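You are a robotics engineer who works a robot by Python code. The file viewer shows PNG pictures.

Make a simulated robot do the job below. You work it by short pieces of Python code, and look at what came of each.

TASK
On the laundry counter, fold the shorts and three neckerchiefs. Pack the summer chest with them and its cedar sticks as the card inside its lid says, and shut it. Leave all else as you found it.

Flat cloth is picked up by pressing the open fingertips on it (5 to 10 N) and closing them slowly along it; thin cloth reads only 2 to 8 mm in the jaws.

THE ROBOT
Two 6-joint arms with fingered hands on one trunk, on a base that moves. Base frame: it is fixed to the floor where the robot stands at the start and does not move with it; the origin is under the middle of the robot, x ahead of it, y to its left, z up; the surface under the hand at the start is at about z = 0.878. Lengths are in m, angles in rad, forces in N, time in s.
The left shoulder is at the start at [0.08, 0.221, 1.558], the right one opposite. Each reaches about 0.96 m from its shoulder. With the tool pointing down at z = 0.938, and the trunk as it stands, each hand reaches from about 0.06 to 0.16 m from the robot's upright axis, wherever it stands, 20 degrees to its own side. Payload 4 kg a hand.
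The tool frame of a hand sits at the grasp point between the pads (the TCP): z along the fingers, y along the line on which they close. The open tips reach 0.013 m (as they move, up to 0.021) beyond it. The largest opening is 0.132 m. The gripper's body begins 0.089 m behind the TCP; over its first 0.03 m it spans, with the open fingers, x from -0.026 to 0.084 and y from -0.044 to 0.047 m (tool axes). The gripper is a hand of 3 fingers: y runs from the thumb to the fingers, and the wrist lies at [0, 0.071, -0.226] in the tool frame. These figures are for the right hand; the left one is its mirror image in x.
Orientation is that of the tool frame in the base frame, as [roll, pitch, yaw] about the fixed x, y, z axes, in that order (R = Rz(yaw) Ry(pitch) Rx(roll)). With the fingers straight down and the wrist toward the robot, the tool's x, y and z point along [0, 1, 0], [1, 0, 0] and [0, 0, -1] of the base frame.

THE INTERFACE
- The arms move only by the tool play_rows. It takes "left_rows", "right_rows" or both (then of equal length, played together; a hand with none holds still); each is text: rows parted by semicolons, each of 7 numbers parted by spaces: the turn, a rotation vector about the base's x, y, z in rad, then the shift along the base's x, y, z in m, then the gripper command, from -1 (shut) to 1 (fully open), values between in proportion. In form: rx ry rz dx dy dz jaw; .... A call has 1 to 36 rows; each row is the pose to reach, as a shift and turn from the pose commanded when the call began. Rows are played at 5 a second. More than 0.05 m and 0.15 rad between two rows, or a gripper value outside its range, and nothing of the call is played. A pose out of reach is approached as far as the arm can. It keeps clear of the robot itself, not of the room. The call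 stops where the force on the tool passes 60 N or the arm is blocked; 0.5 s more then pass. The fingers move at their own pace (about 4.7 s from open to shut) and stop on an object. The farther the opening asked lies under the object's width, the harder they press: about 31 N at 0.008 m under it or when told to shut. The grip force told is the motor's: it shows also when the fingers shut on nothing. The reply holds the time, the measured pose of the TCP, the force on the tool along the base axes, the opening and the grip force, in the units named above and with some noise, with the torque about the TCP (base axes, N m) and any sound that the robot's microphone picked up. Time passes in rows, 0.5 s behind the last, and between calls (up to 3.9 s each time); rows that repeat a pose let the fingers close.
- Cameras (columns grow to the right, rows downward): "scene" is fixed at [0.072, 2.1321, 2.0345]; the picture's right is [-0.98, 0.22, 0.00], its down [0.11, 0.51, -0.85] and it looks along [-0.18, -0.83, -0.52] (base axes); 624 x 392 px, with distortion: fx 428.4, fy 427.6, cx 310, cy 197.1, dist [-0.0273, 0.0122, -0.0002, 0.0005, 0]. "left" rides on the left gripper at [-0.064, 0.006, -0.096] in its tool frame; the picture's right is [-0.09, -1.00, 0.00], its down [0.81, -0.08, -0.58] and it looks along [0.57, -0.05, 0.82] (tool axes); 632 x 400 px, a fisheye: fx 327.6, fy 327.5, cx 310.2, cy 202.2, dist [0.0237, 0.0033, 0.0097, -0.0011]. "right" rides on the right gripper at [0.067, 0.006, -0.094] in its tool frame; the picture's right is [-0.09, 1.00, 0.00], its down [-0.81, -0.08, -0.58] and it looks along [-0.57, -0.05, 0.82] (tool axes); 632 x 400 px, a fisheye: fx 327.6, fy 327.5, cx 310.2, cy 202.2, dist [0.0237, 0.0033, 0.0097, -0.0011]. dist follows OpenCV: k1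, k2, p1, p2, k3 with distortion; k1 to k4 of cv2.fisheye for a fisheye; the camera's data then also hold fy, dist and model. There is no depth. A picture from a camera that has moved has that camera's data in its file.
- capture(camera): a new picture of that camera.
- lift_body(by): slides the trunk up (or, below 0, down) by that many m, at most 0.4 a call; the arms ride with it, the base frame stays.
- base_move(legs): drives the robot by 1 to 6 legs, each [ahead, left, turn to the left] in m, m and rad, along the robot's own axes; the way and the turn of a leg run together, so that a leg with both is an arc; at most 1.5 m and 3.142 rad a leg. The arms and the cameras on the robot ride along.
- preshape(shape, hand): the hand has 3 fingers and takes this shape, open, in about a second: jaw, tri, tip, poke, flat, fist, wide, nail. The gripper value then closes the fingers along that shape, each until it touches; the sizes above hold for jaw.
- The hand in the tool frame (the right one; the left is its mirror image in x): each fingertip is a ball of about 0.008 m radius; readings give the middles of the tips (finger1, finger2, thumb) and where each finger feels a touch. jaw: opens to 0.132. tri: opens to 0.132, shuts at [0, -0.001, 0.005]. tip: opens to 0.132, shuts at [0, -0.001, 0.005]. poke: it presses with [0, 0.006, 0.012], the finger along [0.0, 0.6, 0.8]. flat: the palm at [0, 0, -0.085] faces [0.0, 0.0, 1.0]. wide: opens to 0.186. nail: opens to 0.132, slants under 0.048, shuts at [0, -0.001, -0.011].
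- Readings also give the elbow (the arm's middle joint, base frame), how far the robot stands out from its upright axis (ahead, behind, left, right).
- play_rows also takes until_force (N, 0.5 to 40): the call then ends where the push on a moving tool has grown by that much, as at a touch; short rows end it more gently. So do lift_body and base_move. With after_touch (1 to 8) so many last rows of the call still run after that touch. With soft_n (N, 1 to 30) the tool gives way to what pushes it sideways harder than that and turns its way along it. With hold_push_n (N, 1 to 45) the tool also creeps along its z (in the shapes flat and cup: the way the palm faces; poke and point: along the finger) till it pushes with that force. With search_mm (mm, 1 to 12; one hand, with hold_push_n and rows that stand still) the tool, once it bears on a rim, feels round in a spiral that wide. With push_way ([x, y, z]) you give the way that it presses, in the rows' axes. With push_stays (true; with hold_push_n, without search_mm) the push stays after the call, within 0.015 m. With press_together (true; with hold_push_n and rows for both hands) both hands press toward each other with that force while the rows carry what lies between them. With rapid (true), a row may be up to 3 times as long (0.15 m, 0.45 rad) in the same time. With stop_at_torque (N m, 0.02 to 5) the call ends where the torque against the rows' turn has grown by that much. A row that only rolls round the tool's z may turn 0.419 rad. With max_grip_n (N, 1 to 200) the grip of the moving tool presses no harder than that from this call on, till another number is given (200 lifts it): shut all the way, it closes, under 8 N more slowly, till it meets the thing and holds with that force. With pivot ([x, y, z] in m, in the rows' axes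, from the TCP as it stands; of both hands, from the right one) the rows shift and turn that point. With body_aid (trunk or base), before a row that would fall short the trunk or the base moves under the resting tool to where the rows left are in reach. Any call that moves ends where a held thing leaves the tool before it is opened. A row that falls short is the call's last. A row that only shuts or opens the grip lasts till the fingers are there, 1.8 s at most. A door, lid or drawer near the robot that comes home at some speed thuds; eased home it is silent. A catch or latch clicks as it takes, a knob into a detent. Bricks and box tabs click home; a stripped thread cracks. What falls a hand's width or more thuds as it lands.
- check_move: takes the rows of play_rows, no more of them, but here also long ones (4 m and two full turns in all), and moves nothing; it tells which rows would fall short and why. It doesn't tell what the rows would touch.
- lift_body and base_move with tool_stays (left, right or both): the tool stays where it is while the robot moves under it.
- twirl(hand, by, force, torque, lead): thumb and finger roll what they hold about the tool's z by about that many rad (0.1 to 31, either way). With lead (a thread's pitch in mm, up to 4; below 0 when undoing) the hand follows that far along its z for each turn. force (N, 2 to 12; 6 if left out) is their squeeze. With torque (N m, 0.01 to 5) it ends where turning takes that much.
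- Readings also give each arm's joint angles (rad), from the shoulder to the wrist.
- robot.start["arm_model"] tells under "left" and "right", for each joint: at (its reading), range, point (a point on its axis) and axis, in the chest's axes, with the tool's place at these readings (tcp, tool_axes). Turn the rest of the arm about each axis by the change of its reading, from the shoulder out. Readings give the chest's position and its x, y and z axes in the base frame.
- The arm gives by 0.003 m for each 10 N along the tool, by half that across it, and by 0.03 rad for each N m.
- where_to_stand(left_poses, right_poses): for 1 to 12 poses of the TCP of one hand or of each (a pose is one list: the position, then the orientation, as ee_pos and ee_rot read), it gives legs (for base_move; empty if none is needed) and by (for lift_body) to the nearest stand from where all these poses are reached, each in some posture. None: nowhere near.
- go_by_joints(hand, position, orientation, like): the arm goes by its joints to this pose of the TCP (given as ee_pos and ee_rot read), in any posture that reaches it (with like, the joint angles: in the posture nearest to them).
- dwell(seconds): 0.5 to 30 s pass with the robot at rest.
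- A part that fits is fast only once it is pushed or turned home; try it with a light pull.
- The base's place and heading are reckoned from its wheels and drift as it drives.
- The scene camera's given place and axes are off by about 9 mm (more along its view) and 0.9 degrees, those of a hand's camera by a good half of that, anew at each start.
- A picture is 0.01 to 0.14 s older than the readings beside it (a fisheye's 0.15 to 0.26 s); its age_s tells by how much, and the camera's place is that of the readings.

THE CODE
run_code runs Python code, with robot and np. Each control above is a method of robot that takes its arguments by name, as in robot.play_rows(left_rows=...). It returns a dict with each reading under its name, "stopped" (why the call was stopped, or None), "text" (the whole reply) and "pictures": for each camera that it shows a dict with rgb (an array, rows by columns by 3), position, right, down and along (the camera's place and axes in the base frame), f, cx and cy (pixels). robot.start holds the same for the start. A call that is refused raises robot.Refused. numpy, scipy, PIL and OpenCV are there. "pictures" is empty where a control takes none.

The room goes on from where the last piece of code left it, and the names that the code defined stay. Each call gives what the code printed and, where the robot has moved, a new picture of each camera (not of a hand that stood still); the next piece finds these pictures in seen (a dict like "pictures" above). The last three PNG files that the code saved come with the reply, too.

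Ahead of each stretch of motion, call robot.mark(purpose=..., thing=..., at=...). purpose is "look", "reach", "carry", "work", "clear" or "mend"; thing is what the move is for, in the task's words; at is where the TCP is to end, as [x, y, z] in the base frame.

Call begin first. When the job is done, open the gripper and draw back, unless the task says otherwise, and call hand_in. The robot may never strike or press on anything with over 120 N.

Request:
begin()

```text
The code runs in /workdir/runs/start0.
time: 0.0
left_ee_pos: [0.6058, 0.221, 0.9898]
left_ee_rot: [2.643, 0.0, 1.571]
left_ft_force: [0.0, 0.0, 0.0]
left_wrist_torque: [0.0, 0.0, 0.0]
left_grip_width: 0.1318
left_gripper_force: 0.0
left_shape: jaw
left_fingertips: [[-0.0118, 0.0741, 0.0051], [0.0121, 0.074, 0.0053], [0.0, -0.0747, 0.0042]]
left_joint angles: [0.0, 0.264, 0.0, 1.464, 0.0, -1.925, 0.0]
left_elbow: [0.214, 0.221, 1.206]
right_ee_pos: [0.6369, -0.24, 0.9872]
right_ee_rot: [-3.142, 0.002, 1.569]
right_ft_force: [0.0, 0.0, 0.0]
right_wrist_torque: [0.0, 0.0, 0.0]
right_grip_width: 0.1318
right_gripper_force: 0.1
right_shape: jaw
right_fingertips: [[0.0118, 0.074, 0.0054], [-0.0122, 0.074, 0.0051], [0.0003, -0.0747, 0.004]]
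right_joint angles: [0.03, 0.841, 0.0, 0.475, -0.023, -2.012, -0.03]
right_elbow: [0.385, -0.23, 1.336]
trunk travel left (down, up): [-0.81, 0.03]
robot x, y, heading: [-0.0019, 0.0013, -0.006]
stands out: [0.76, 0.29, 0.29, 0.3]
chest position: [0.0025, 0.0, 1.5588]
chest axes: [[1.0, 0.0, -0.0016], [0.0, 1.0, 0.0], [0.0016, 0.0, 1.0]]
at 0 s; pictures: scene, right, left
```

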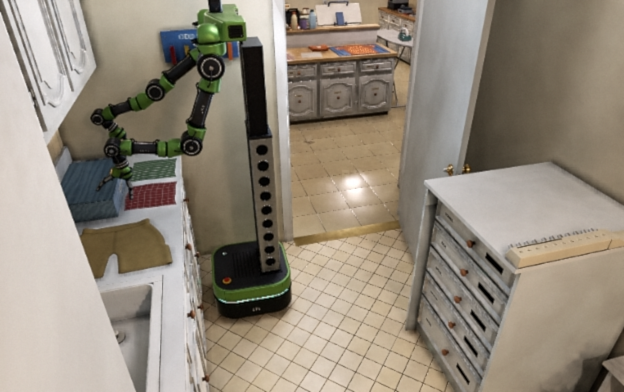

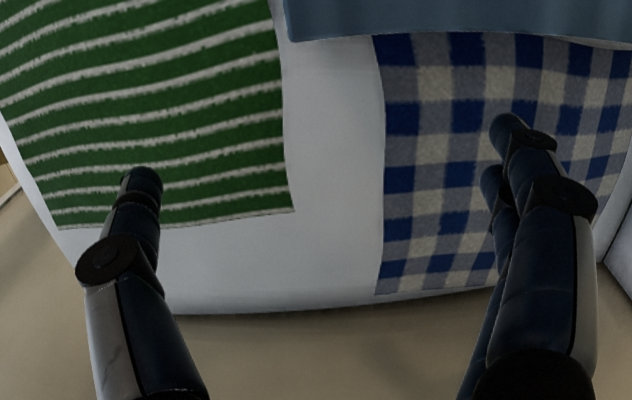

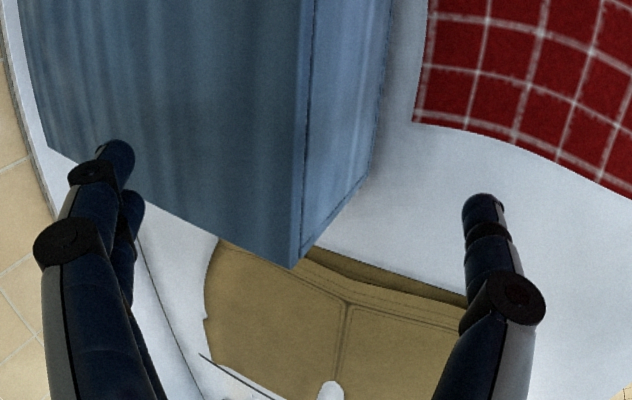

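```python
import numpy as np, cv2, json
from PIL import Image
s=robot.start
for k,v in s.items():
    if k not in('pictures','text'): print(k, v)
for k,p in s['pictures'].items():
    print(k,{a:(b if a!='rgb' else b.shape) for a,b in p.items()})
im=s['pictures']['scene']['rgb']
Image.fromarray(im).crop((20,100,260,340)).resize((1200,1200),Image.LANCZOS).save('a.png')
Image.fromarray(im).resize((1560,980),Image.LANCZOS).save('b.png')
```

```text
stopped None
time 0.0
left_ee_pos [0.6058, 0.221, 0.9898]
left_ee_rot [2.643, 0.0, 1.571]
left_ft_force [0.0, 0.0, 0.0]
left_wrist_torque [0.0, 0.0, 0.0]
left_grip_width 0.1318
left_gripper_force 0.0
left_shape jaw
left_fingertips [[-0.0118, 0.0741, 0.0051], [0.0121, 0.074, 0.0053], [0.0, -0.0747, 0.0042]]
left_joint angles [0.0, 0.264, 0.0, 1.464, 0.0, -1.925, 0.0]
left_elbow [0.214, 0.221, 1.206]
right_ee_pos [0.6369, -0.24, 0.9872]
right_ee_rot [-3.142, 0.002, 1.569]
right_ft_force [0.0, 0.0, 0.0]
right_wrist_torque [0.0, 0.0, 0.0]
right_grip_width 0.1318
right_gripper_force 0.1
right_shape jaw
right_fingertips [[0.0118, 0.074, 0.0054], [-0.0122, 0.074, 0.0051], [0.0003, -0.0747, 0.004]]
right_joint angles [0.03, 0.841, 0.0, 0.475, -0.023, -2.012, -0.03]
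right_elbow [0.385, -0.23, 1.336]
trunk travel left (down, up) [-0.81, 0.03]
robot x, y, heading [-0.0019, 0.0013, -0.006]
stands out [0.76, 0.29, 0.29, 0.3]
chest position [0.0025, 0.0, 1.5588]
chest axes [[1.0, 0.0, -0.0016], [0.0, 1.0, 0.0], [0.0016, 0.0, 1.0]]
arm_model {'left': {'at': [0.00035, 0.2632, 0.0, 1.46451, -0.00035, -1.9251, -0.00017], 'range': [[-1.8675, 1.8675], [-1.15192, 2.16421], [0.0, 0.0], [0.03491, 2.56563], [-2.86234, 2.86234], [-2.00713, 2.00713], [-3.00197, 3.00197]], 'point': [[0.0773, 0.2209, 0.1027], [0.0775, 0.2209, -0.0009], [0.1069, 0.2209, -0.1095], [0.2123, 0.2209, -0.3529], [0.3263, 0.2209, -0.3731], [0.556, 0.221, -0.3364], [0.5424, 0.221, -0.405]], 'axis': [[-0.0016, 0.0, 1.0], [0.0003, -1.0, 0.0], [0.0, 0.0, 0.0], [0.0003, -1.0, 0.0], [-0.9875, -0.0003, -0.1579], [0.0003, -1.0, -0.0002], [0.1945, -0.0002, 0.9809]], 'slides': [False, False, False, False, False, False, False], 'tcp': [0.6027, 0.2211, -0.5681], 'tool_axes': [[-0.0002, 1.0, 0.0002], [0.8764, 0.0001, 0.4815], [0.4815, 0.0003, -0.8764]]}, 'right': {'at': [0.03002, 0.84073, 0.0, 0.4749, -0.02199, -2.01236, -0.02985], 'range': [[-1.8675, 1.8675], [-1.15192, 2.16421], [0.0, 0.0], [0.03491, 2.56563], [-2.86234, 2.86234], [-2.00713, 2.00713], [-3.00197, 3.00197]], 'point': [[0.0773, -0.2208, 0.1027], [0.0775, -0.2208, -0.0009], [0.1614, -0.2233, -0.0758], [0.3824, -0.23, -0.2222], [0.4788, -0.2329, -0.2864], [0.7039, -0.2396, -0.3448], [0.659, -0.2397, -0.3985]], 'axis': [[0.0016, 0.0, -1.0], [-0.0301, -0.9995, 0.0], [0.0, 0.0, 0.0], [-0.0301, -0.9995, 0.0], [0.9676, -0.0291, -0.2509], [-0.0245, -0.9995, 0.0213], [-0.6407, -0.0006, -0.7678]], 'slides': [False, False, False, False, False, False, False], 'tcp': [0.6338, -0.24, -0.5706], 'tool_axes': [[0.0017, 1.0, -0.0022], [1.0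, -0.0016, 0.0027], [0.0027, -0.0022, -1.0]]}}
scene {'position': array([0.072 , 2.1321, 2.0345]), 'right': array([-0.9761,  0.2173,  0.    ]), 'down': array([ 0.114 ,  0.5121, -0.8513]), 'along': array([-0.185 , -0.831 , -0.5247]), 'f': 428.4, 'cx': 310.0, 'cy': 197.1, 'fy': 427.6, 'dist': array([-0.0273,  0.0122, -0.0002,  0.0005,  0.    ]), 'model': 'radial', 'age_s': 0.034, 'rgb': (392, 624, 3)}
right {'position': array([ 0.6446, -0.1728,  1.0815]), 'right': array([ 0.9957, -0.0925, -0.0012]), 'down': array([-0.0749, -0.8141,  0.5759]), 'along': array([-0.0543, -0.5734, -0.8175]), 'f': 327.6, 'cx': 310.2, 'cy': 202.2, 'fy': 327.5, 'dist': array([ 0.0237,  0.0033,  0.0097, -0.0011]), 'model': 'fisheye', 'age_s': 0.239, 'rgb': (400, 632, 3)}
left {'position': array([0.5649, 0.157 , 1.076 ]), 'right': array([-0.8745, -0.0937, -0.476 ]), 'down': array([-0.3431,  0.8132,  0.4701]), 'along': array([ 0.343 ,  0.5743, -0.7433]), 'f': 327.6, 'cx': 310.2, 'cy': 202.2, 'fy': 327.5, 'dist': array([ 0.0237,  0.0033,  0.0097, -0.0011]), 'model': 'fisheye', 'age_s': 0.239, 'rgb': (400, 632, 3)}
at 0 s; pictures: a.png, b.png
```

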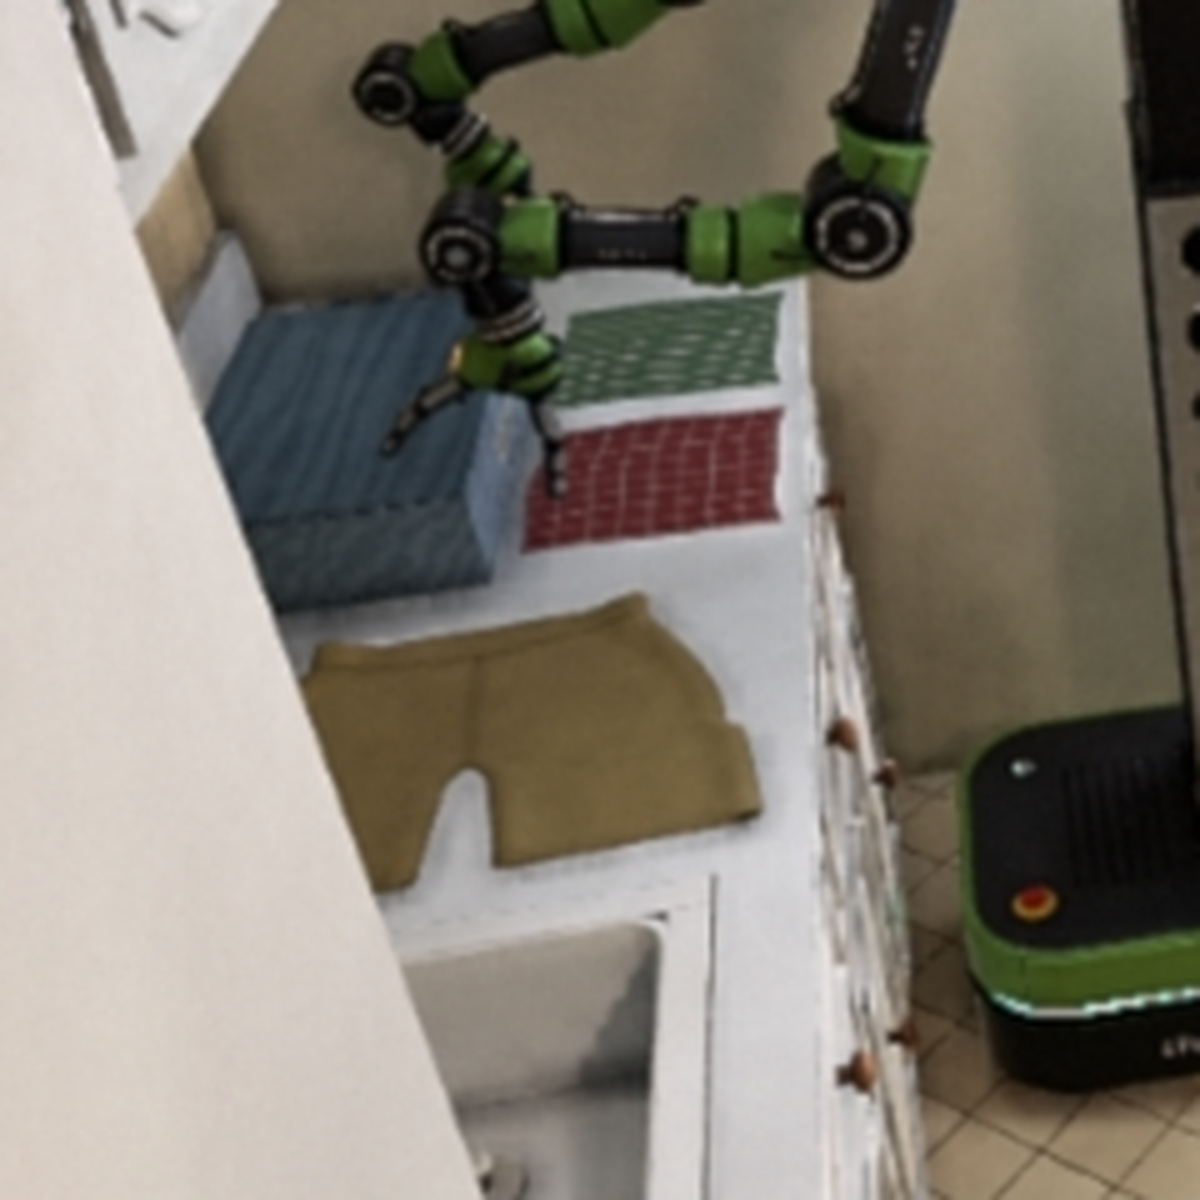

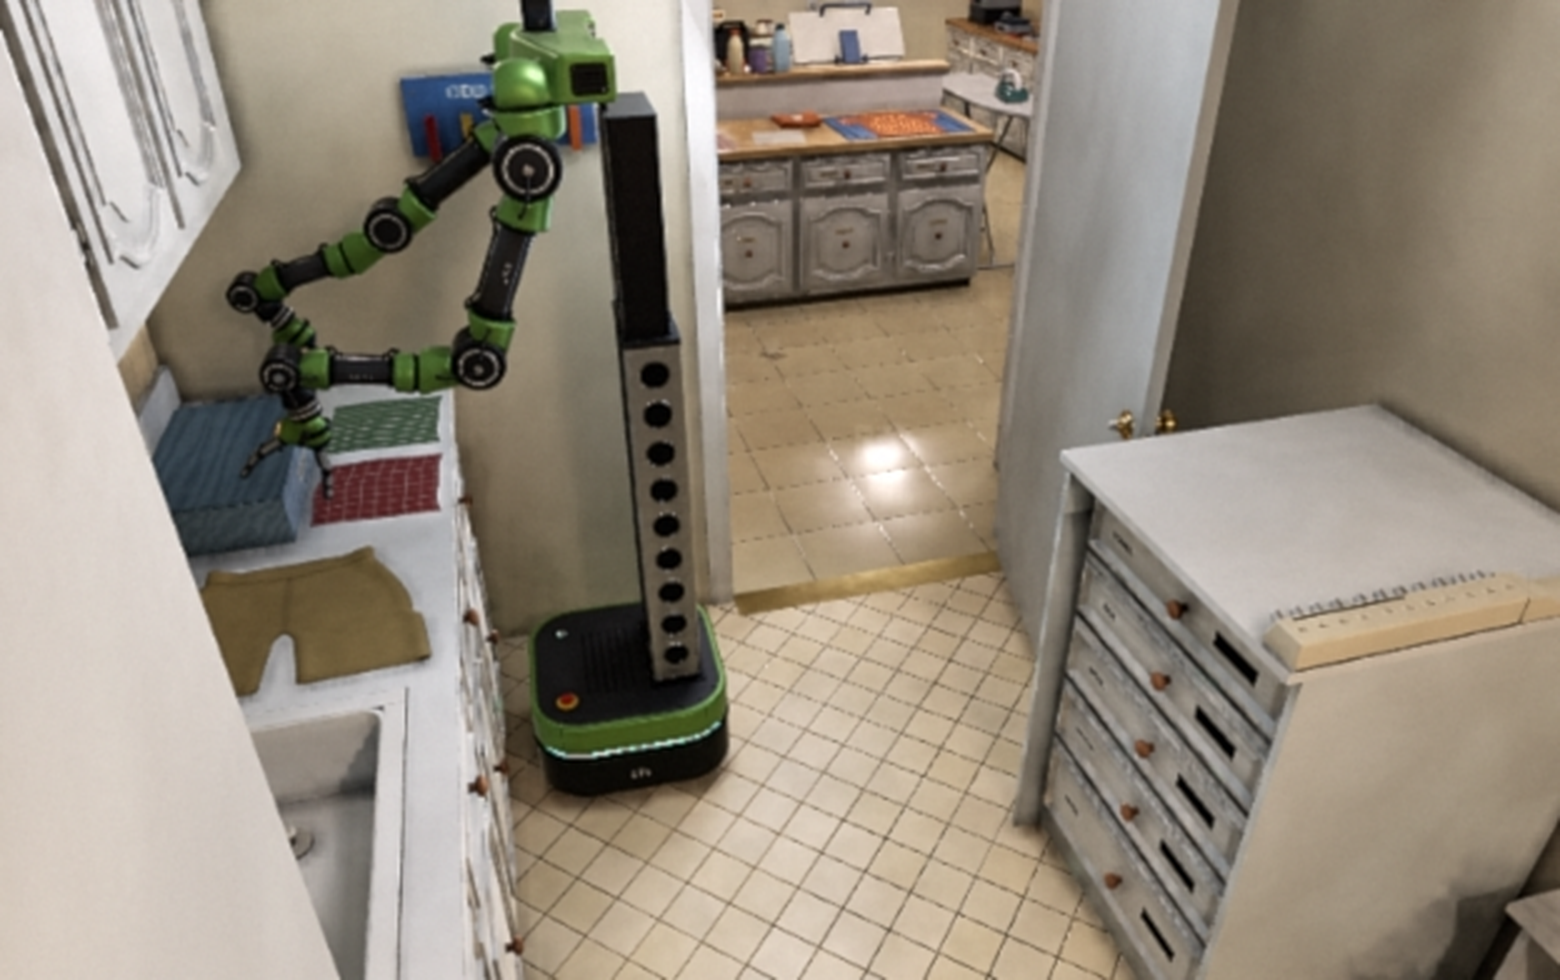

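```python
from scipy.spatial.transform import Rotation as Rot
from PIL import ImageDraw
def proj(c,P):
    P=np.atleast_2d(np.asarray(P,float))-c['position']
    x=P@c['right'];y=P@c['down'];z=P@c['along']
    d=c['dist']
    if c['model']=='fisheye':
        r=np.hypot(x,y);th=np.arctan2(r,z)
        td=th*(1+d[0]*th**2+d[1]*th**4+d[2]*th**6+d[3]*th**8)
        k=td/np.maximum(r,1e-9)
        u=c['f']*x*k+c['cx'];v=c['fy']*y*k+c['cy']
        bad=th>1.5
    else:
        a=x/z;b=y/z;r2=a*a+b*b
        k=1+d[0]*r2+d[1]*r2**2+d[4]*r2**3
        u=c['f']*(a*k+2*d[2]*a*b+d[3]*(r2+2*a*a))+c['cx'];v=c['fy']*(b*k+d[2]*(r2+2*b*b)+2*d[3]*a*b)+c['cy']
        bad=z<=0
    u=np.where(bad,-1e4,u)
    return np.stack([u,v],1)
def ray(c,u,v):
    d=c['dist']
    a=(u-c['cx'])/c['f'];b=(v-c['cy'])/c['fy']
    if c['model']=='fisheye':
        td=np.hypot(a,b);th=td
        for i in range(30): th=td/(1+d[0]*th**2+d[1]*th**4+d[2]*th**6+d[3]*th**8)
        s=np.sin(th)/max(td,1e-9); w=np.array([a*s,b*s,np.cos(th)])
    else:
        K=np.array([[c['f'],0,c['cx']],[0,c['fy'],c['cy']],[0,0,1]])
        p=cv2.undistortPoints(np.array([[[u,v]]],float),K,np.array(d,float))[0,0]
        w=np.array([p[0],p[1],1.]);w/=np.linalg.norm(w)
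    return w[0]*c['right']+w[1]*c['down']+w[2]*c['along']
def bp(c,u,v,z=0.878,ax=2):
    r=ray(c,u,v);t=(z-c['position'][ax])/r[ax];return c['position']+t*r
def tri(obs):
    A=np.zeros((3,3));b=np.zeros(3)
    for c,u,v in obs:
        r=ray(c,u,v);M=np.eye(3)-np.outer(r,r);A+=M;b+=M@c['position']
    p=np.linalg.solve(A,b)
    return p,[float(np.linalg.norm(np.cross(p-c['position'],ray(c,u,v)))) for c,u,v in obs]
def ortho(c,xr,yr,z=0.878,res=0.001,fn=None,grid=0.05,gain=1.0):
    xs=np.arange(xr[1],xr[0],-res);ys=np.arange(yr[1],yr[0],-res)
    X,Y=np.meshgrid(xs,ys,indexing='ij')
    uv=proj(c,np.stack([X.ravel(),Y.ravel(),np.full(X.size,z)],1)).reshape(X.shape+(2,)).astype(np.float32)
    o=cv2.remap(c['rgb'],uv[...,0],uv[...,1],cv2.INTER_CUBIC)
    if gain!=1: o=(255*(o/255.)**(1/gain)).astype(np.uint8)
    im=Image.fromarray(o)
    if grid:
        d=ImageDraw.Draw(im,'RGBA')
        for x in np.arange(np.ceil(xr[0]/grid)*grid,xr[1],grid):
            r=(xr[1]-x)/res;d.line([(0,r),(im.size[0],r)],fill=(255,255,0,70));d.text((2,r-11),'%.2f'%x,fill=(255,0,0,255))
        for y in np.arange(np.ceil(yr[0]/grid)*grid,yr[1],grid):
            r=(yr[1]-y)/res;d.line([(r,0),(r,im.size[1])],fill=(255,255,0,70));d.text((r+2,2),'%.2f'%y,fill=(255,0,0,255))
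    if fn: im.save(fn)
    return im
P0=robot.start['pictures']
ortho(P0['scene'],(0.2,1.1),(-0.7,1.0),fn='a.png',res=0.0012)
ortho(P0['right'],(0.2,1.1),(-0.7,0.1),fn='b.png',gain=1.5)
ortho(P0['left'],(0.2,1.1),(0,1.0),fn='c.png',gain=1.3)
```

```text
at 0 s; pictures: a.png, b.png, c.png
```

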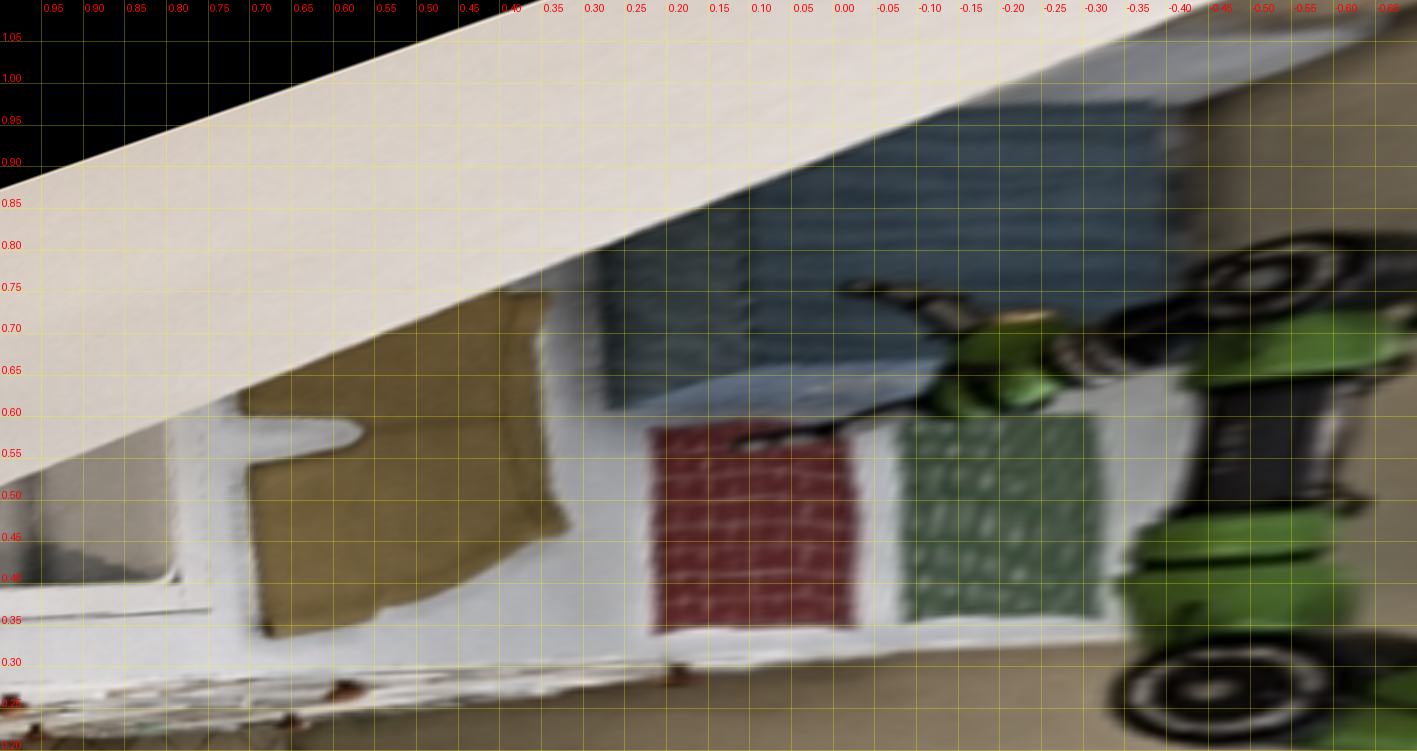

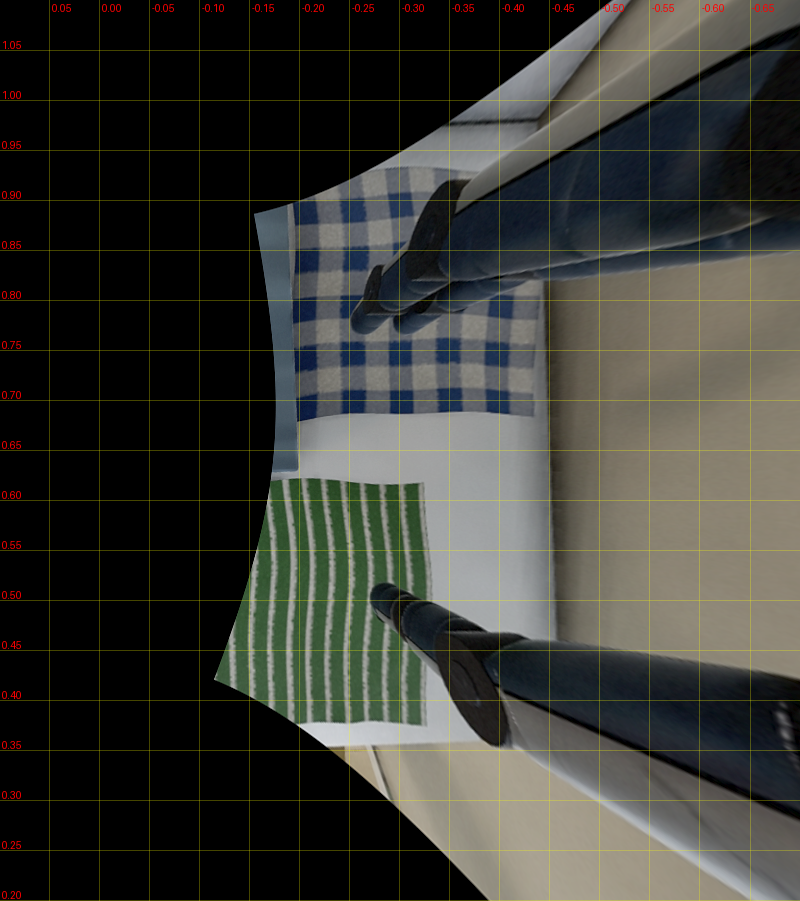

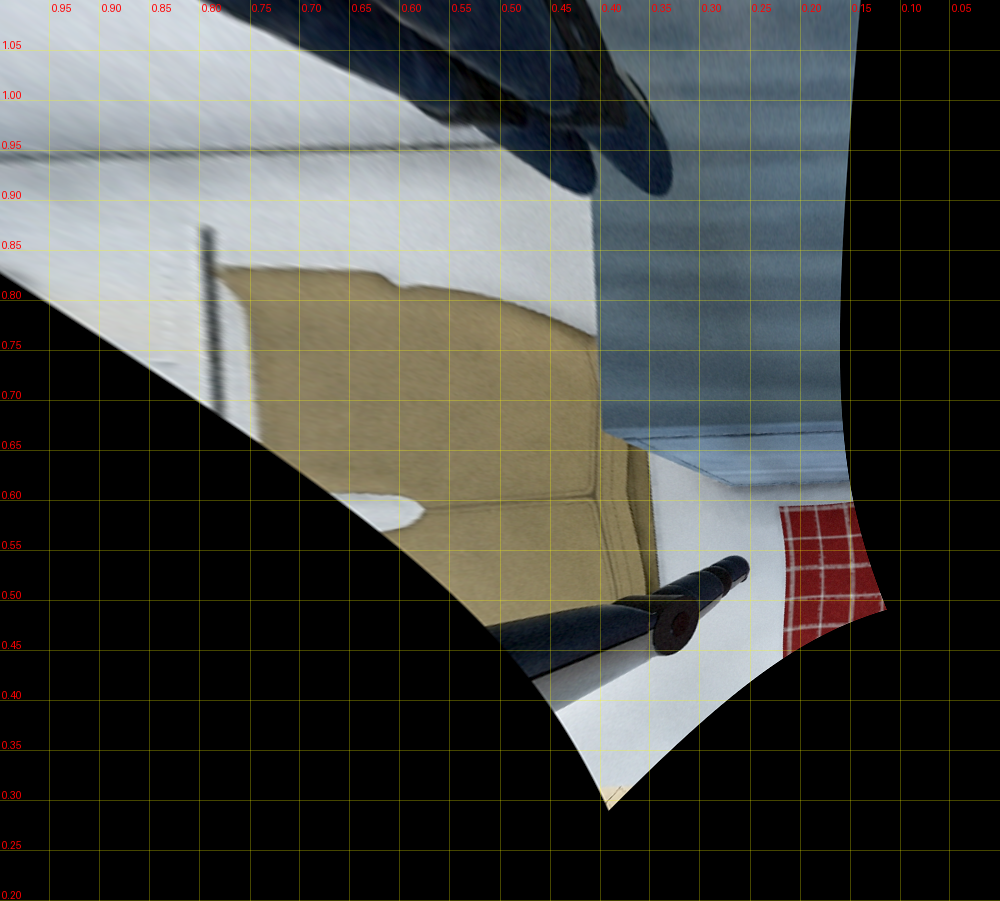

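```python
def cap(name,n=1):
    ims=[]
    for i in range(n):
        r=robot.capture(camera=name); c=dict(r['pictures'][name]); ims.append(c['rgb'].astype(float))
    c['rgb']=np.mean(ims,0).round().astype(np.uint8); return c
def zoom(c,box,k,fn,gain=1.0):
    a=c['rgb']
    if gain!=1: a=(255*(a/255.)**(1/gain)).astype(np.uint8)
    im=Image.fromarray(a).crop(box).resize((int((box[2]-box[0])*k),int((box[3]-box[1])*k)),Image.BICUBIC); im.save(fn); return im
S0=cap('scene',8);L0=cap('left',6);R0=cap('right',6)
zoom(S0,(55,140,155,230),12,'a.png',1.4)
zoom(L0,(0,0,632,400),2.3,'b.png',1.3)
zoom(R0,(0,0,632,400),2.3,'c.png',1.6)
print(robot.capture(camera='scene')['text'])
```

```text
taken
at 0 s; pictures: a.png, b.png, c.png
```

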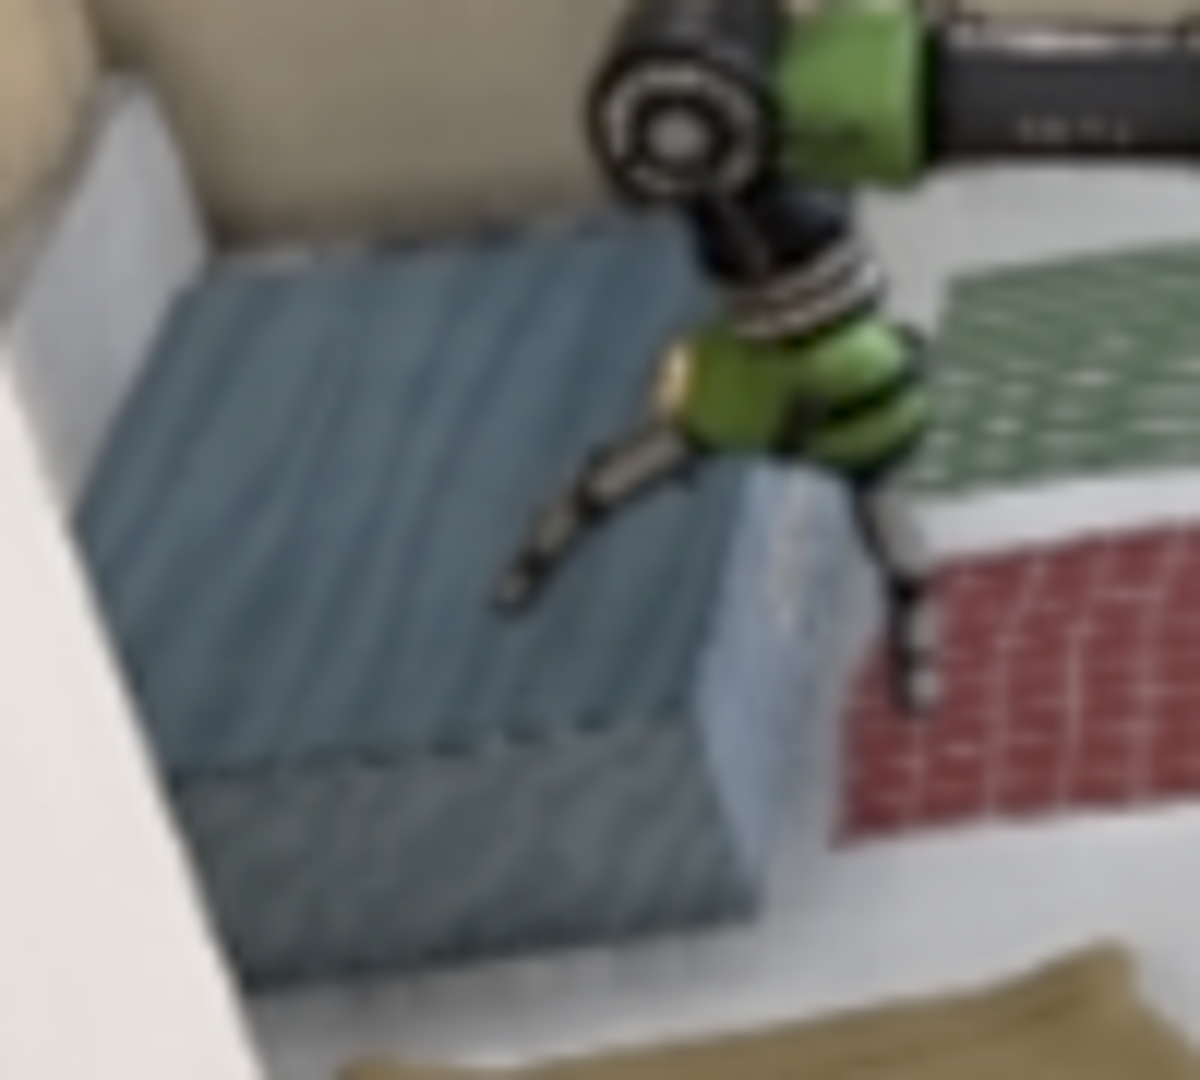

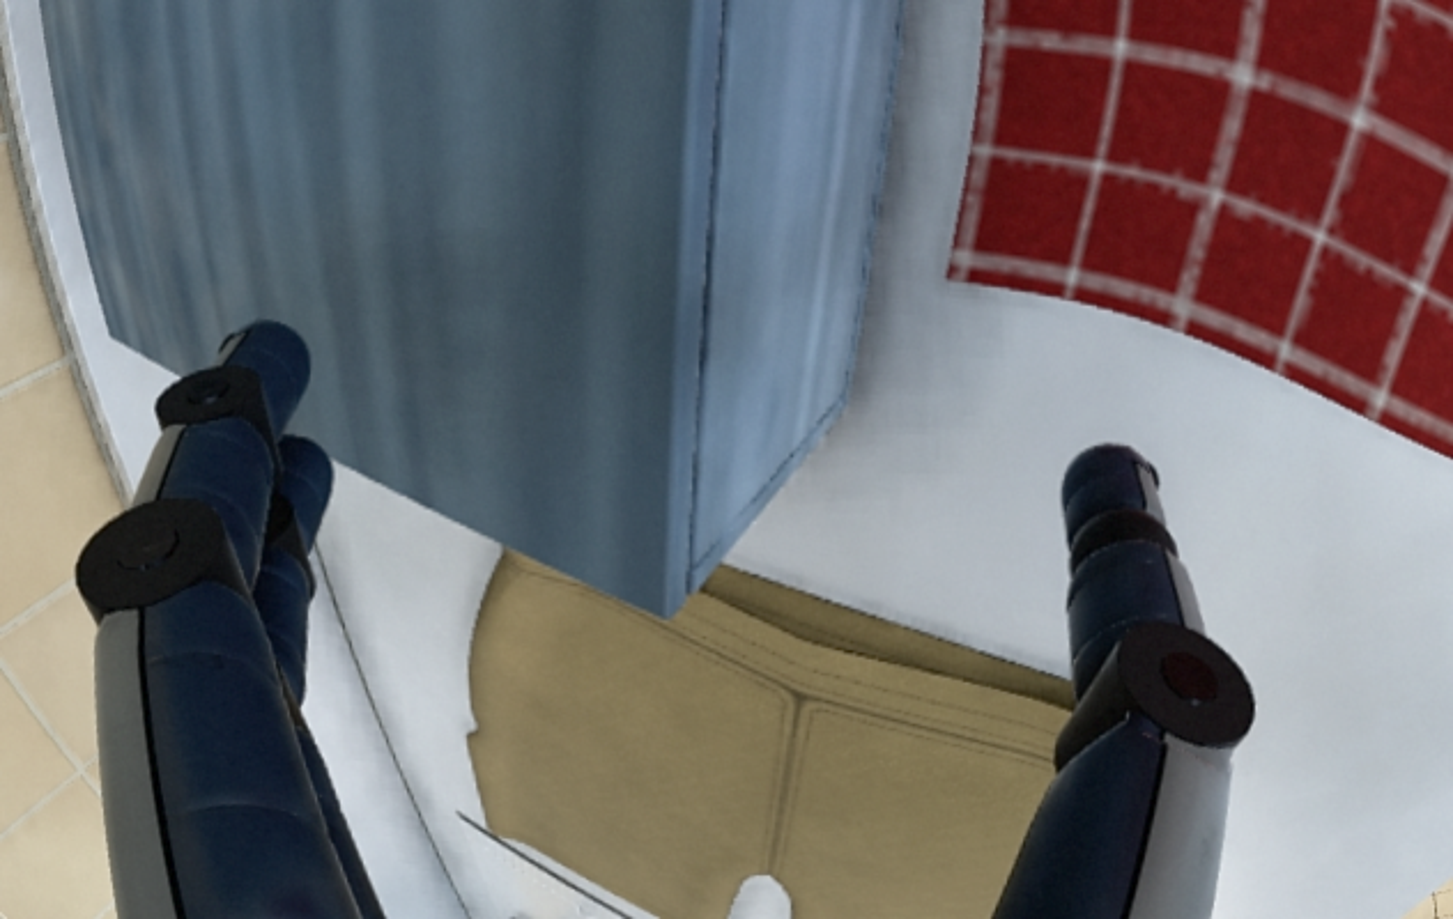

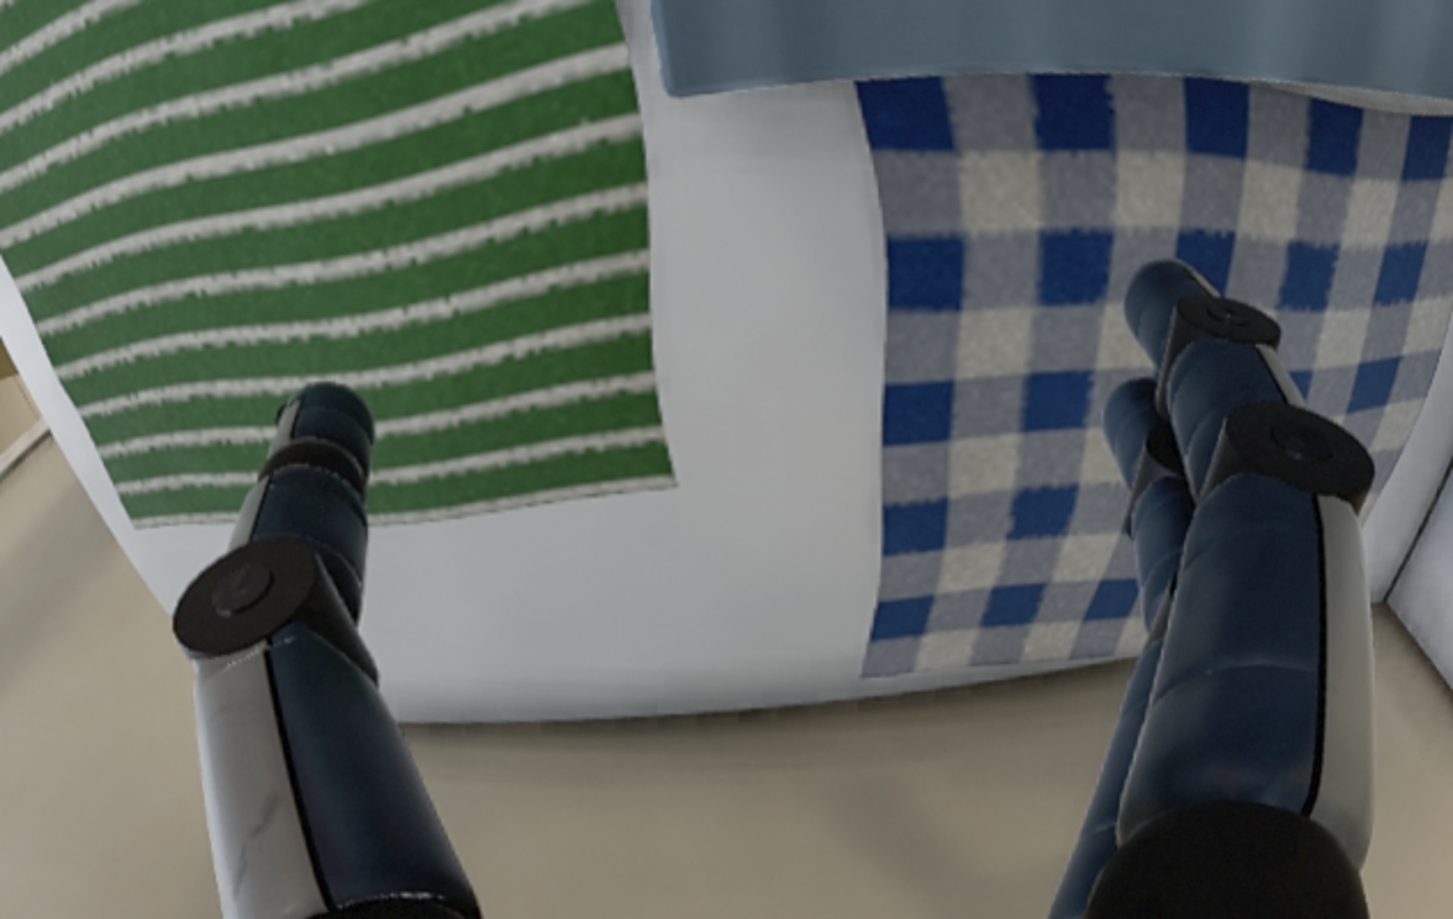

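```python
np.set_printoptions(precision=4,suppress=True)
print('top FL',tri([(L0,668/2.3,617/2.3),(S0,55+695/12,140+705/12)]))
print('bot FL',tri([(L0,848/2.3,405/2.3),(S0,55+757/12,140+915/12)]),bp(L0,848/2.3,405/2.3))
print('red corner',tri([(L0,948/2.3,280/2.3),(S0,55+833/12,140+848/12)]),bp(L0,948/2.3,280/2.3))
p=bp(L0,848/2.3,405/2.3)
print('top FL on x plane',bp(L0,668/2.3,617/2.3,p[0],0),bp(L0,668/2.3,617/2.3,p[1],1))
for z in(0.96,0.97,0.98):
    print(z,'FL',bp(L0,668/2.3,617/2.3,z),'BL',bp(L0,108/2.3,335/2.3,z),'FR',bp(R0,668/2.3,95/2.3,z), 'sceneFL',bp(S0,55+695/12,140+705/12,z),'sceneBR',bp(S0,55+178/12,140+292/12,z))
print('fit',[bp(S0,55+795/12,140+555/12,x,0) for x in (0.62,0.60,0.59)])
print('cab',bp(S0,96,66,-0.45,1))
for x in(0.6,0.65,0.7): print(bp(S0,96,66,x,0),bp(S0,45,143,x,0))
print(bp(S0,55+210/12,140+255/12), bp(S0,55+135/12,140+70/12,-0.44,1))
zoom(S0,(0,0,160,200),6,'a.png',1.0)
```

```text
top FL (array([0.6109, 0.271 , 0.9794]), [0.004444643211117059, 0.004441832006036604])
bot FL (array([0.6102, 0.2687, 0.877 ]), [0.003477440856731215, 0.00347304033725078]) [0.6135 0.2693 0.878 ]
red corner (array([0.5889, 0.2215, 0.8753]), [0.004608104447752607, 0.004604637758950644]) [0.5931 0.2217 0.878 ]
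top FL on x plane [0.6135 0.268  0.984 ] [0.614  0.2693 0.983 ]
0.96 FL [0.6261 0.2971 0.96  ] BL [0.9858 0.315  0.96  ] FR [ 0.636  -0.1873  0.96  ] sceneFL [0.6157 0.2406 0.96  ] sceneBR [ 0.9102 -0.1934  0.96  ]
0.97 FL [0.6209 0.285  0.97  ] BL [0.9495 0.3014 0.97  ] FR [ 0.6367 -0.1861  0.97  ] sceneFL [0.6107 0.2582 0.97  ] sceneBR [ 0.9024 -0.1718  0.97  ]
0.98 FL [0.6156 0.2729 0.98  ] BL [0.9132 0.2878 0.98  ] FR [ 0.6374 -0.1849  0.98  ] sceneFL [0.6056 0.2758 0.98  ] sceneBR [ 0.8946 -0.1502  0.98  ]
fit [array([0.62  , 0.0251, 0.9074]), array([0.6   , 0.102 , 0.9485]), array([0.59  , 0.1404, 0.9691])]
cab [ 0.7104 -0.45    1.4199]
[ 0.6    -0.0035  1.5262] [0.6    0.804  1.4992]
[ 0.65   -0.2057  1.4781] [0.65   0.6782 1.4485]
[ 0.7    -0.4079  1.4299] [0.7    0.5524 1.3978]
[ 0.9686 -0.4111  0.878 ] [ 0.9858 -0.44    0.9683]
at 0 s; pictures: a.png
```

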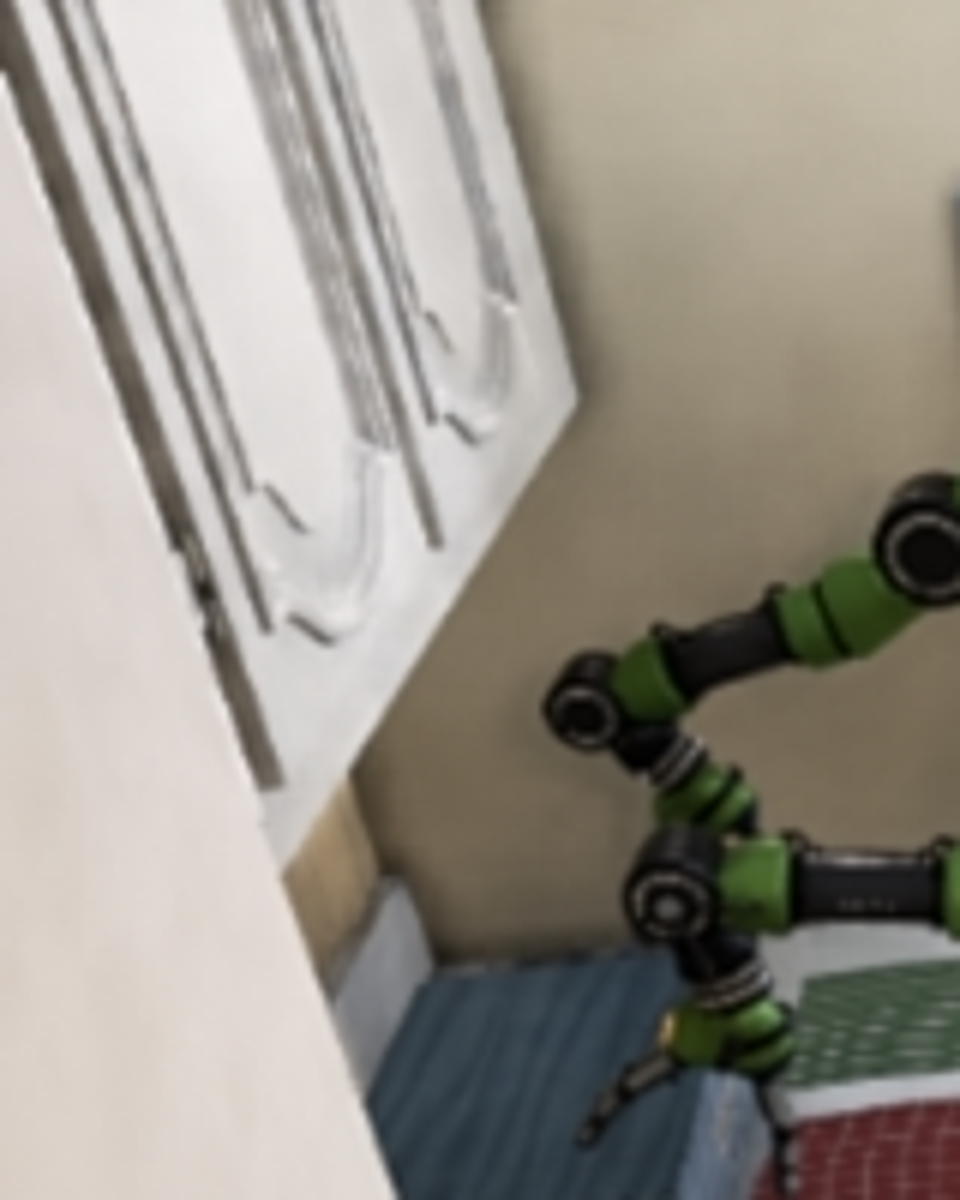

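```python
from scipy.optimize import least_squares
AM=robot.start['arm_model']
ST=dict(robot.start)
def rodr(a,t):
    a=np.asarray(a,float);a=a/np.linalg.norm(a)
    K=np.array([[0,-a[2],a[1]],[a[2],0,-a[0]],[-a[1],a[0],0]]);return np.eye(3)+np.sin(t)*K+(1-np.cos(t))*K@K
J=[0,1,3,4,5,6]
def fk(h,q,chest=None,cax=None,full=False):
    m=AM[h]
    if chest is None: chest=np.array(ST['chest position'])
    if cax is None: cax=np.array(ST['chest axes']).T
    R=np.eye(3);t=np.zeros(3);pts=[];axs=[]
    for i in range(7):
        p=np.array(m['point'][i]);pts.append(R@p+t);axs.append(R@np.array(m['axis'][i]))
        if i==2: continue
        Ri=rodr(m['axis'][i],q[i]-m['at'][i]);t=R@(p-Ri@p)+t;R=R@Ri
    pos=cax@(R@np.array(m['tcp'])+t)+chest;Rt=cax@R@np.array(m['tool_axes']).T
    if full: return pos,Rt,np.array([cax@p+chest for p in pts]),np.array([cax@a for a in axs])
    return pos,Rt
def ik1(h,pos,R,q0,chest=None,cax=None,it=60):
    rg=np.array(AM[h]['range']);q=np.clip(np.array(q0,float),rg[:,0],rg[:,1])
    for k in range(it):
        p,Rt,pts,axs=fk(h,q,chest,cax,True)
        e=np.r_[pos-p,0.3*Rot.from_matrix(R@Rt.T).as_rotvec()]
        if np.linalg.norm(e)<2e-4: break
        Jm=np.array([np.r_[np.cross(axs[i],p-pts[i]),0.3*axs[i]] for i in J]).T
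        dq=Jm.T@np.linalg.solve(Jm@Jm.T+1e-4*np.eye(6),e)
        dq*=min(1,0.4/max(np.abs(dq).max(),1e-9))
        q[J]+=dq;q=np.clip(q,rg[:,0],rg[:,1])
    return q,np.linalg.norm(e)
def ikall(h,pos,R,chest=None,cax=None):
    out=[]
    for q4 in(-2,0,2):
      for q5 in(-1,1):
        for q6 in(-2,0,2):
            q,e=ik1(h,np.array(pos),R,[0,0.4,0,1.0,q4,q5,q6],chest,cax,40)
            if e<1e-3 and not any(np.abs(q-o).max()<0.05 for o in out): out.append(q)
    return out
def E(rpy): return Rot.from_euler('xyz',rpy).as_matrix()
def down(ydeg,tilt=0):
    # tool z down, tool y heading ydeg from base +x ; tilt>0: fingers lean toward tool +y
    a=np.radians(ydeg);y=np.array([np.cos(a),np.sin(a),0]);z=np.array([0,0,-1.]);x=np.cross(y,z)
    return rodr(x,-np.radians(tilt))@np.stack([x,y,z],1)
for h in('left','right'):
    p,R,pts,_=fk(h,ST[h+'_joint angles'],full=True);print(p,Rot.from_matrix(R).as_euler('xyz'));print(pts)
print(down(0,28.6),E(ST['left_ee_rot']))
for x in(0.38,0.55,0.75,0.9):
  for yd in range(-180,180,45):
    s=ikall('right',[x,-0.22,0.89],down(yd))
    print(x,yd,[np.round(q[J],2).tolist() for q in s])
```

```text
[0.6047 0.2208 0.99  ] [2.6404 0.0001 1.5708]
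[[0.08   0.2209 1.6614]
 [0.08   0.2209 1.5578]
 [0.1093 0.2209 1.4492]
 [0.2145 0.2209 1.2057]
 [0.3285 0.2208 1.1853]
 [0.5582 0.2208 1.2217]
 [0.5446 0.2208 1.1531]]
[ 0.6357 -0.2402  0.9873] [3.1398 0.0031 1.5695]
[[ 0.08   -0.2208  1.6614]
 [ 0.08   -0.2208  1.5578]
 [ 0.1638 -0.2233  1.4828]
 [ 0.3846 -0.23    1.3361]
 [ 0.4809 -0.2329  1.2718]
 [ 0.706  -0.2396  1.2131]
 [ 0.661  -0.2398  1.1594]]
[[ 0.      0.878   0.4787]
 [ 1.      0.      0.    ]
 [ 0.      0.4787 -0.878 ]] [[-0.0002  0.8783  0.4782]
 [ 1.      0.0002  0.0001]
 [ 0.      0.4782 -0.8783]]
0.38 -180 []
0.38 -135 [[0.19, -0.32, 1.78, -2.51, 1.12, -1.16], [0.19, -0.32, 1.78, 0.64, -1.12, 1.98]]
0.38 -90 [[0.23, -0.18, 1.67, 0.68, -1.65, 1.34], [0.23, -0.18, 1.67, -2.46, 1.65, -1.8]]
0.38 -45 []
0.38 0 []
0.38 45 []
0.38 90 [[-0.23, -0.18, 1.67, -0.68, -1.66, -1.34], [-0.23, -0.18, 1.67, 2.46, 1.66, 1.8]]
0.38 135 [[-0.2, -0.32, 1.78, -0.64, -1.12, -1.97], [-0.2, -0.32, 1.78, 2.5, 1.12, 1.17]]
0.55 -180 []
0.55 -135 [[0.12, 0.13, 1.33, -2.53, 1.07, -1.1], [0.12, 0.13, 1.33, 0.61, -1.07, 2.05]]
0.55 -90 [[0.15, 0.29, 1.11, 0.69, -1.54, 1.35], [0.15, 0.29, 1.12, -2.45, 1.54, -1.79]]
0.55 -45 [[0.09, 0.46, 0.85, -2.7, 1.86, -2.44], [0.09, 0.46, 0.85, 0.44, -1.86, 0.7]]
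0.55 0 [[-0.0, 0.54, 0.71, 0.0, -1.96, 0.0]]
0.55 45 [[-0.1, 0.46, 0.85, -0.44, -1.86, -0.7], [-0.1, 0.46, 0.85, 2.7, 1.86, 2.45]]
0.55 90 [[-0.15, 0.29, 1.11, -0.69, -1.54, -1.35], [-0.15, 0.29, 1.11, 2.45, 1.54, 1.79]]
0.55 135 [[-0.12, 0.13, 1.33, -0.61, -1.07, -2.04], [-0.12, 0.13, 1.33, 2.53, 1.07, 1.1]]
0.75 -180 []
0.75 -135 []
0.75 -90 []
0.75 -45 []
0.75 0 []
0.75 45 []
0.75 90 []
0.75 135 []
0.9 -180 []
0.9 -135 []
0.9 -90 []
0.9 -45 []
0.9 0 []
0.9 45 []
0.9 90 []
0.9 135 []
at 0 s; pictures: none, as the robot has not moved
```

```python
import time
t0=time.time()
for cz in(1.56,1.45,1.35,1.25):
  print('chest z',cz)
  ch=np.array([0.0025,0,cz])
  for yd in(0,30,45,60,90,120,150,165):
    row=''
    for x in np.arange(0.35,0.92,0.05):
        ok=False
        for q0 in([0,0.3,0,1.2,-0.6,-1.5,-np.radians(yd)*0.9],):
            q,e=ik1('right',np.array([x,-0.22,0.89]),down(yd),q0,ch)
            if e<1e-3: ok=True
        row+=(' %5.2f'%q[5]) if ok else '    - '
    print('%4d'%yd,row)
print(time.time()-t0)
```

```text
chest z 1.56
   0     -     -     -     -  -1.95    -     -     -     -     -     -     - 
  30     -     -     -     -  -1.91    -     -     -     -     -     -     - 
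  45     -     -  -2.00 -1.95 -1.86    -     -     -     -     -     -     - 
  60  -1.94 -1.92 -1.90 -1.85 -1.77 -1.62    -     -     -     -     -     - 
  90  -1.66 -1.65 -1.62 -1.59 -1.54 -1.45    -     -     -     -     -     - 
 120  -1.31 -1.30 -1.29 -1.27 -1.23 -1.17 -1.08    -     -     -     -     - 
 150  -0.93 -0.95 -0.95 -0.95 -0.92 -0.88 -0.80 -0.65    -     -     -     - 
 165  -0.78 -0.81 -0.83 -0.83 -0.81 -0.77 -0.70 -0.56    -     -     -     - 
chest z 1.45
   0     -     -     -     -     -     -  -1.90    -     -     -     -     - 
  30     -     -     -     -     -     -  -1.96    -     -     -     -     - 
  45     -     -     -     -     -     -  -1.94    -     -     -     -     - 
  60     -     -     -     -     -  -2.00 -1.87    -     -     -     -     - 
  90  -1.91 -1.89 -1.87 -1.84 -1.80 -1.74 -1.65 -1.51    -     -     -     - 
 120  -1.56 -1.55 -1.54 -1.52 -1.49 -1.44 -1.38 -1.28 -1.07    -     -     - 
 150  -1.20 -1.23 -1.24 -1.24 -1.22 -1.18 -1.12 -1.04 -0.91    -     -     - 
 165  -1.08 -1.12 -1.14 -1.14 -1.13 -1.10 -1.04 -0.96 -0.83    -     -     - 
chest z 1.35
   0     -     -     -     -     -     -     -     -     -     -     -     - 
  30     -     -     -     -     -     -     -  -2.00    -     -     -     - 
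  45     -     -     -     -     -     -     -     -     -     -     -     - 
  60     -     -     -     -     -     -     -  -1.98    -     -     -     - 
  90     -     -     -     -  -2.00 -1.94 -1.87 -1.77 -1.59    -     -     - 
 120  -1.81 -1.80 -1.78 -1.75 -1.71 -1.66 -1.60 -1.51 -1.40    -     -     - 
 150  -1.50 -1.52 -1.52 -1.51 -1.48 -1.44 -1.38 -1.30 -1.19 -1.03    -     - 
 165  -1.39 -1.43 -1.44 -1.44 -1.41 -1.37 -1.31 -1.23 -1.13 -0.97    -     - 
chest z 1.25
   0     -     -     -     -     -     -     -     -     -     -     -     - 
  30     -     -     -     -     -     -     -     -     -     -     -     - 
  45     -     -     -     -     -     -     -     -     -     -     -     - 
  60     -     -     -     -     -     -     -     -  -1.92    -     -     - 
  90     -     -     -     -     -     -     -  -1.95 -1.82    -     -     - 
 120     -     -     -  -1.98 -1.93 -1.87 -1.79 -1.71 -1.60 -1.43    -     - 
 150     -  -1.86 -1.83 -1.79 -1.74 -1.68 -1.61 -1.52 -1.42 -1.28 -0.93    - 
 165     -  -1.79 -1.77 -1.74 -1.69 -1.63 -1.56 -1.47 -1.36 -1.22 -0.97    - 
5.739196538925171
at 0 s; pictures: none, as the robot has not moved
```

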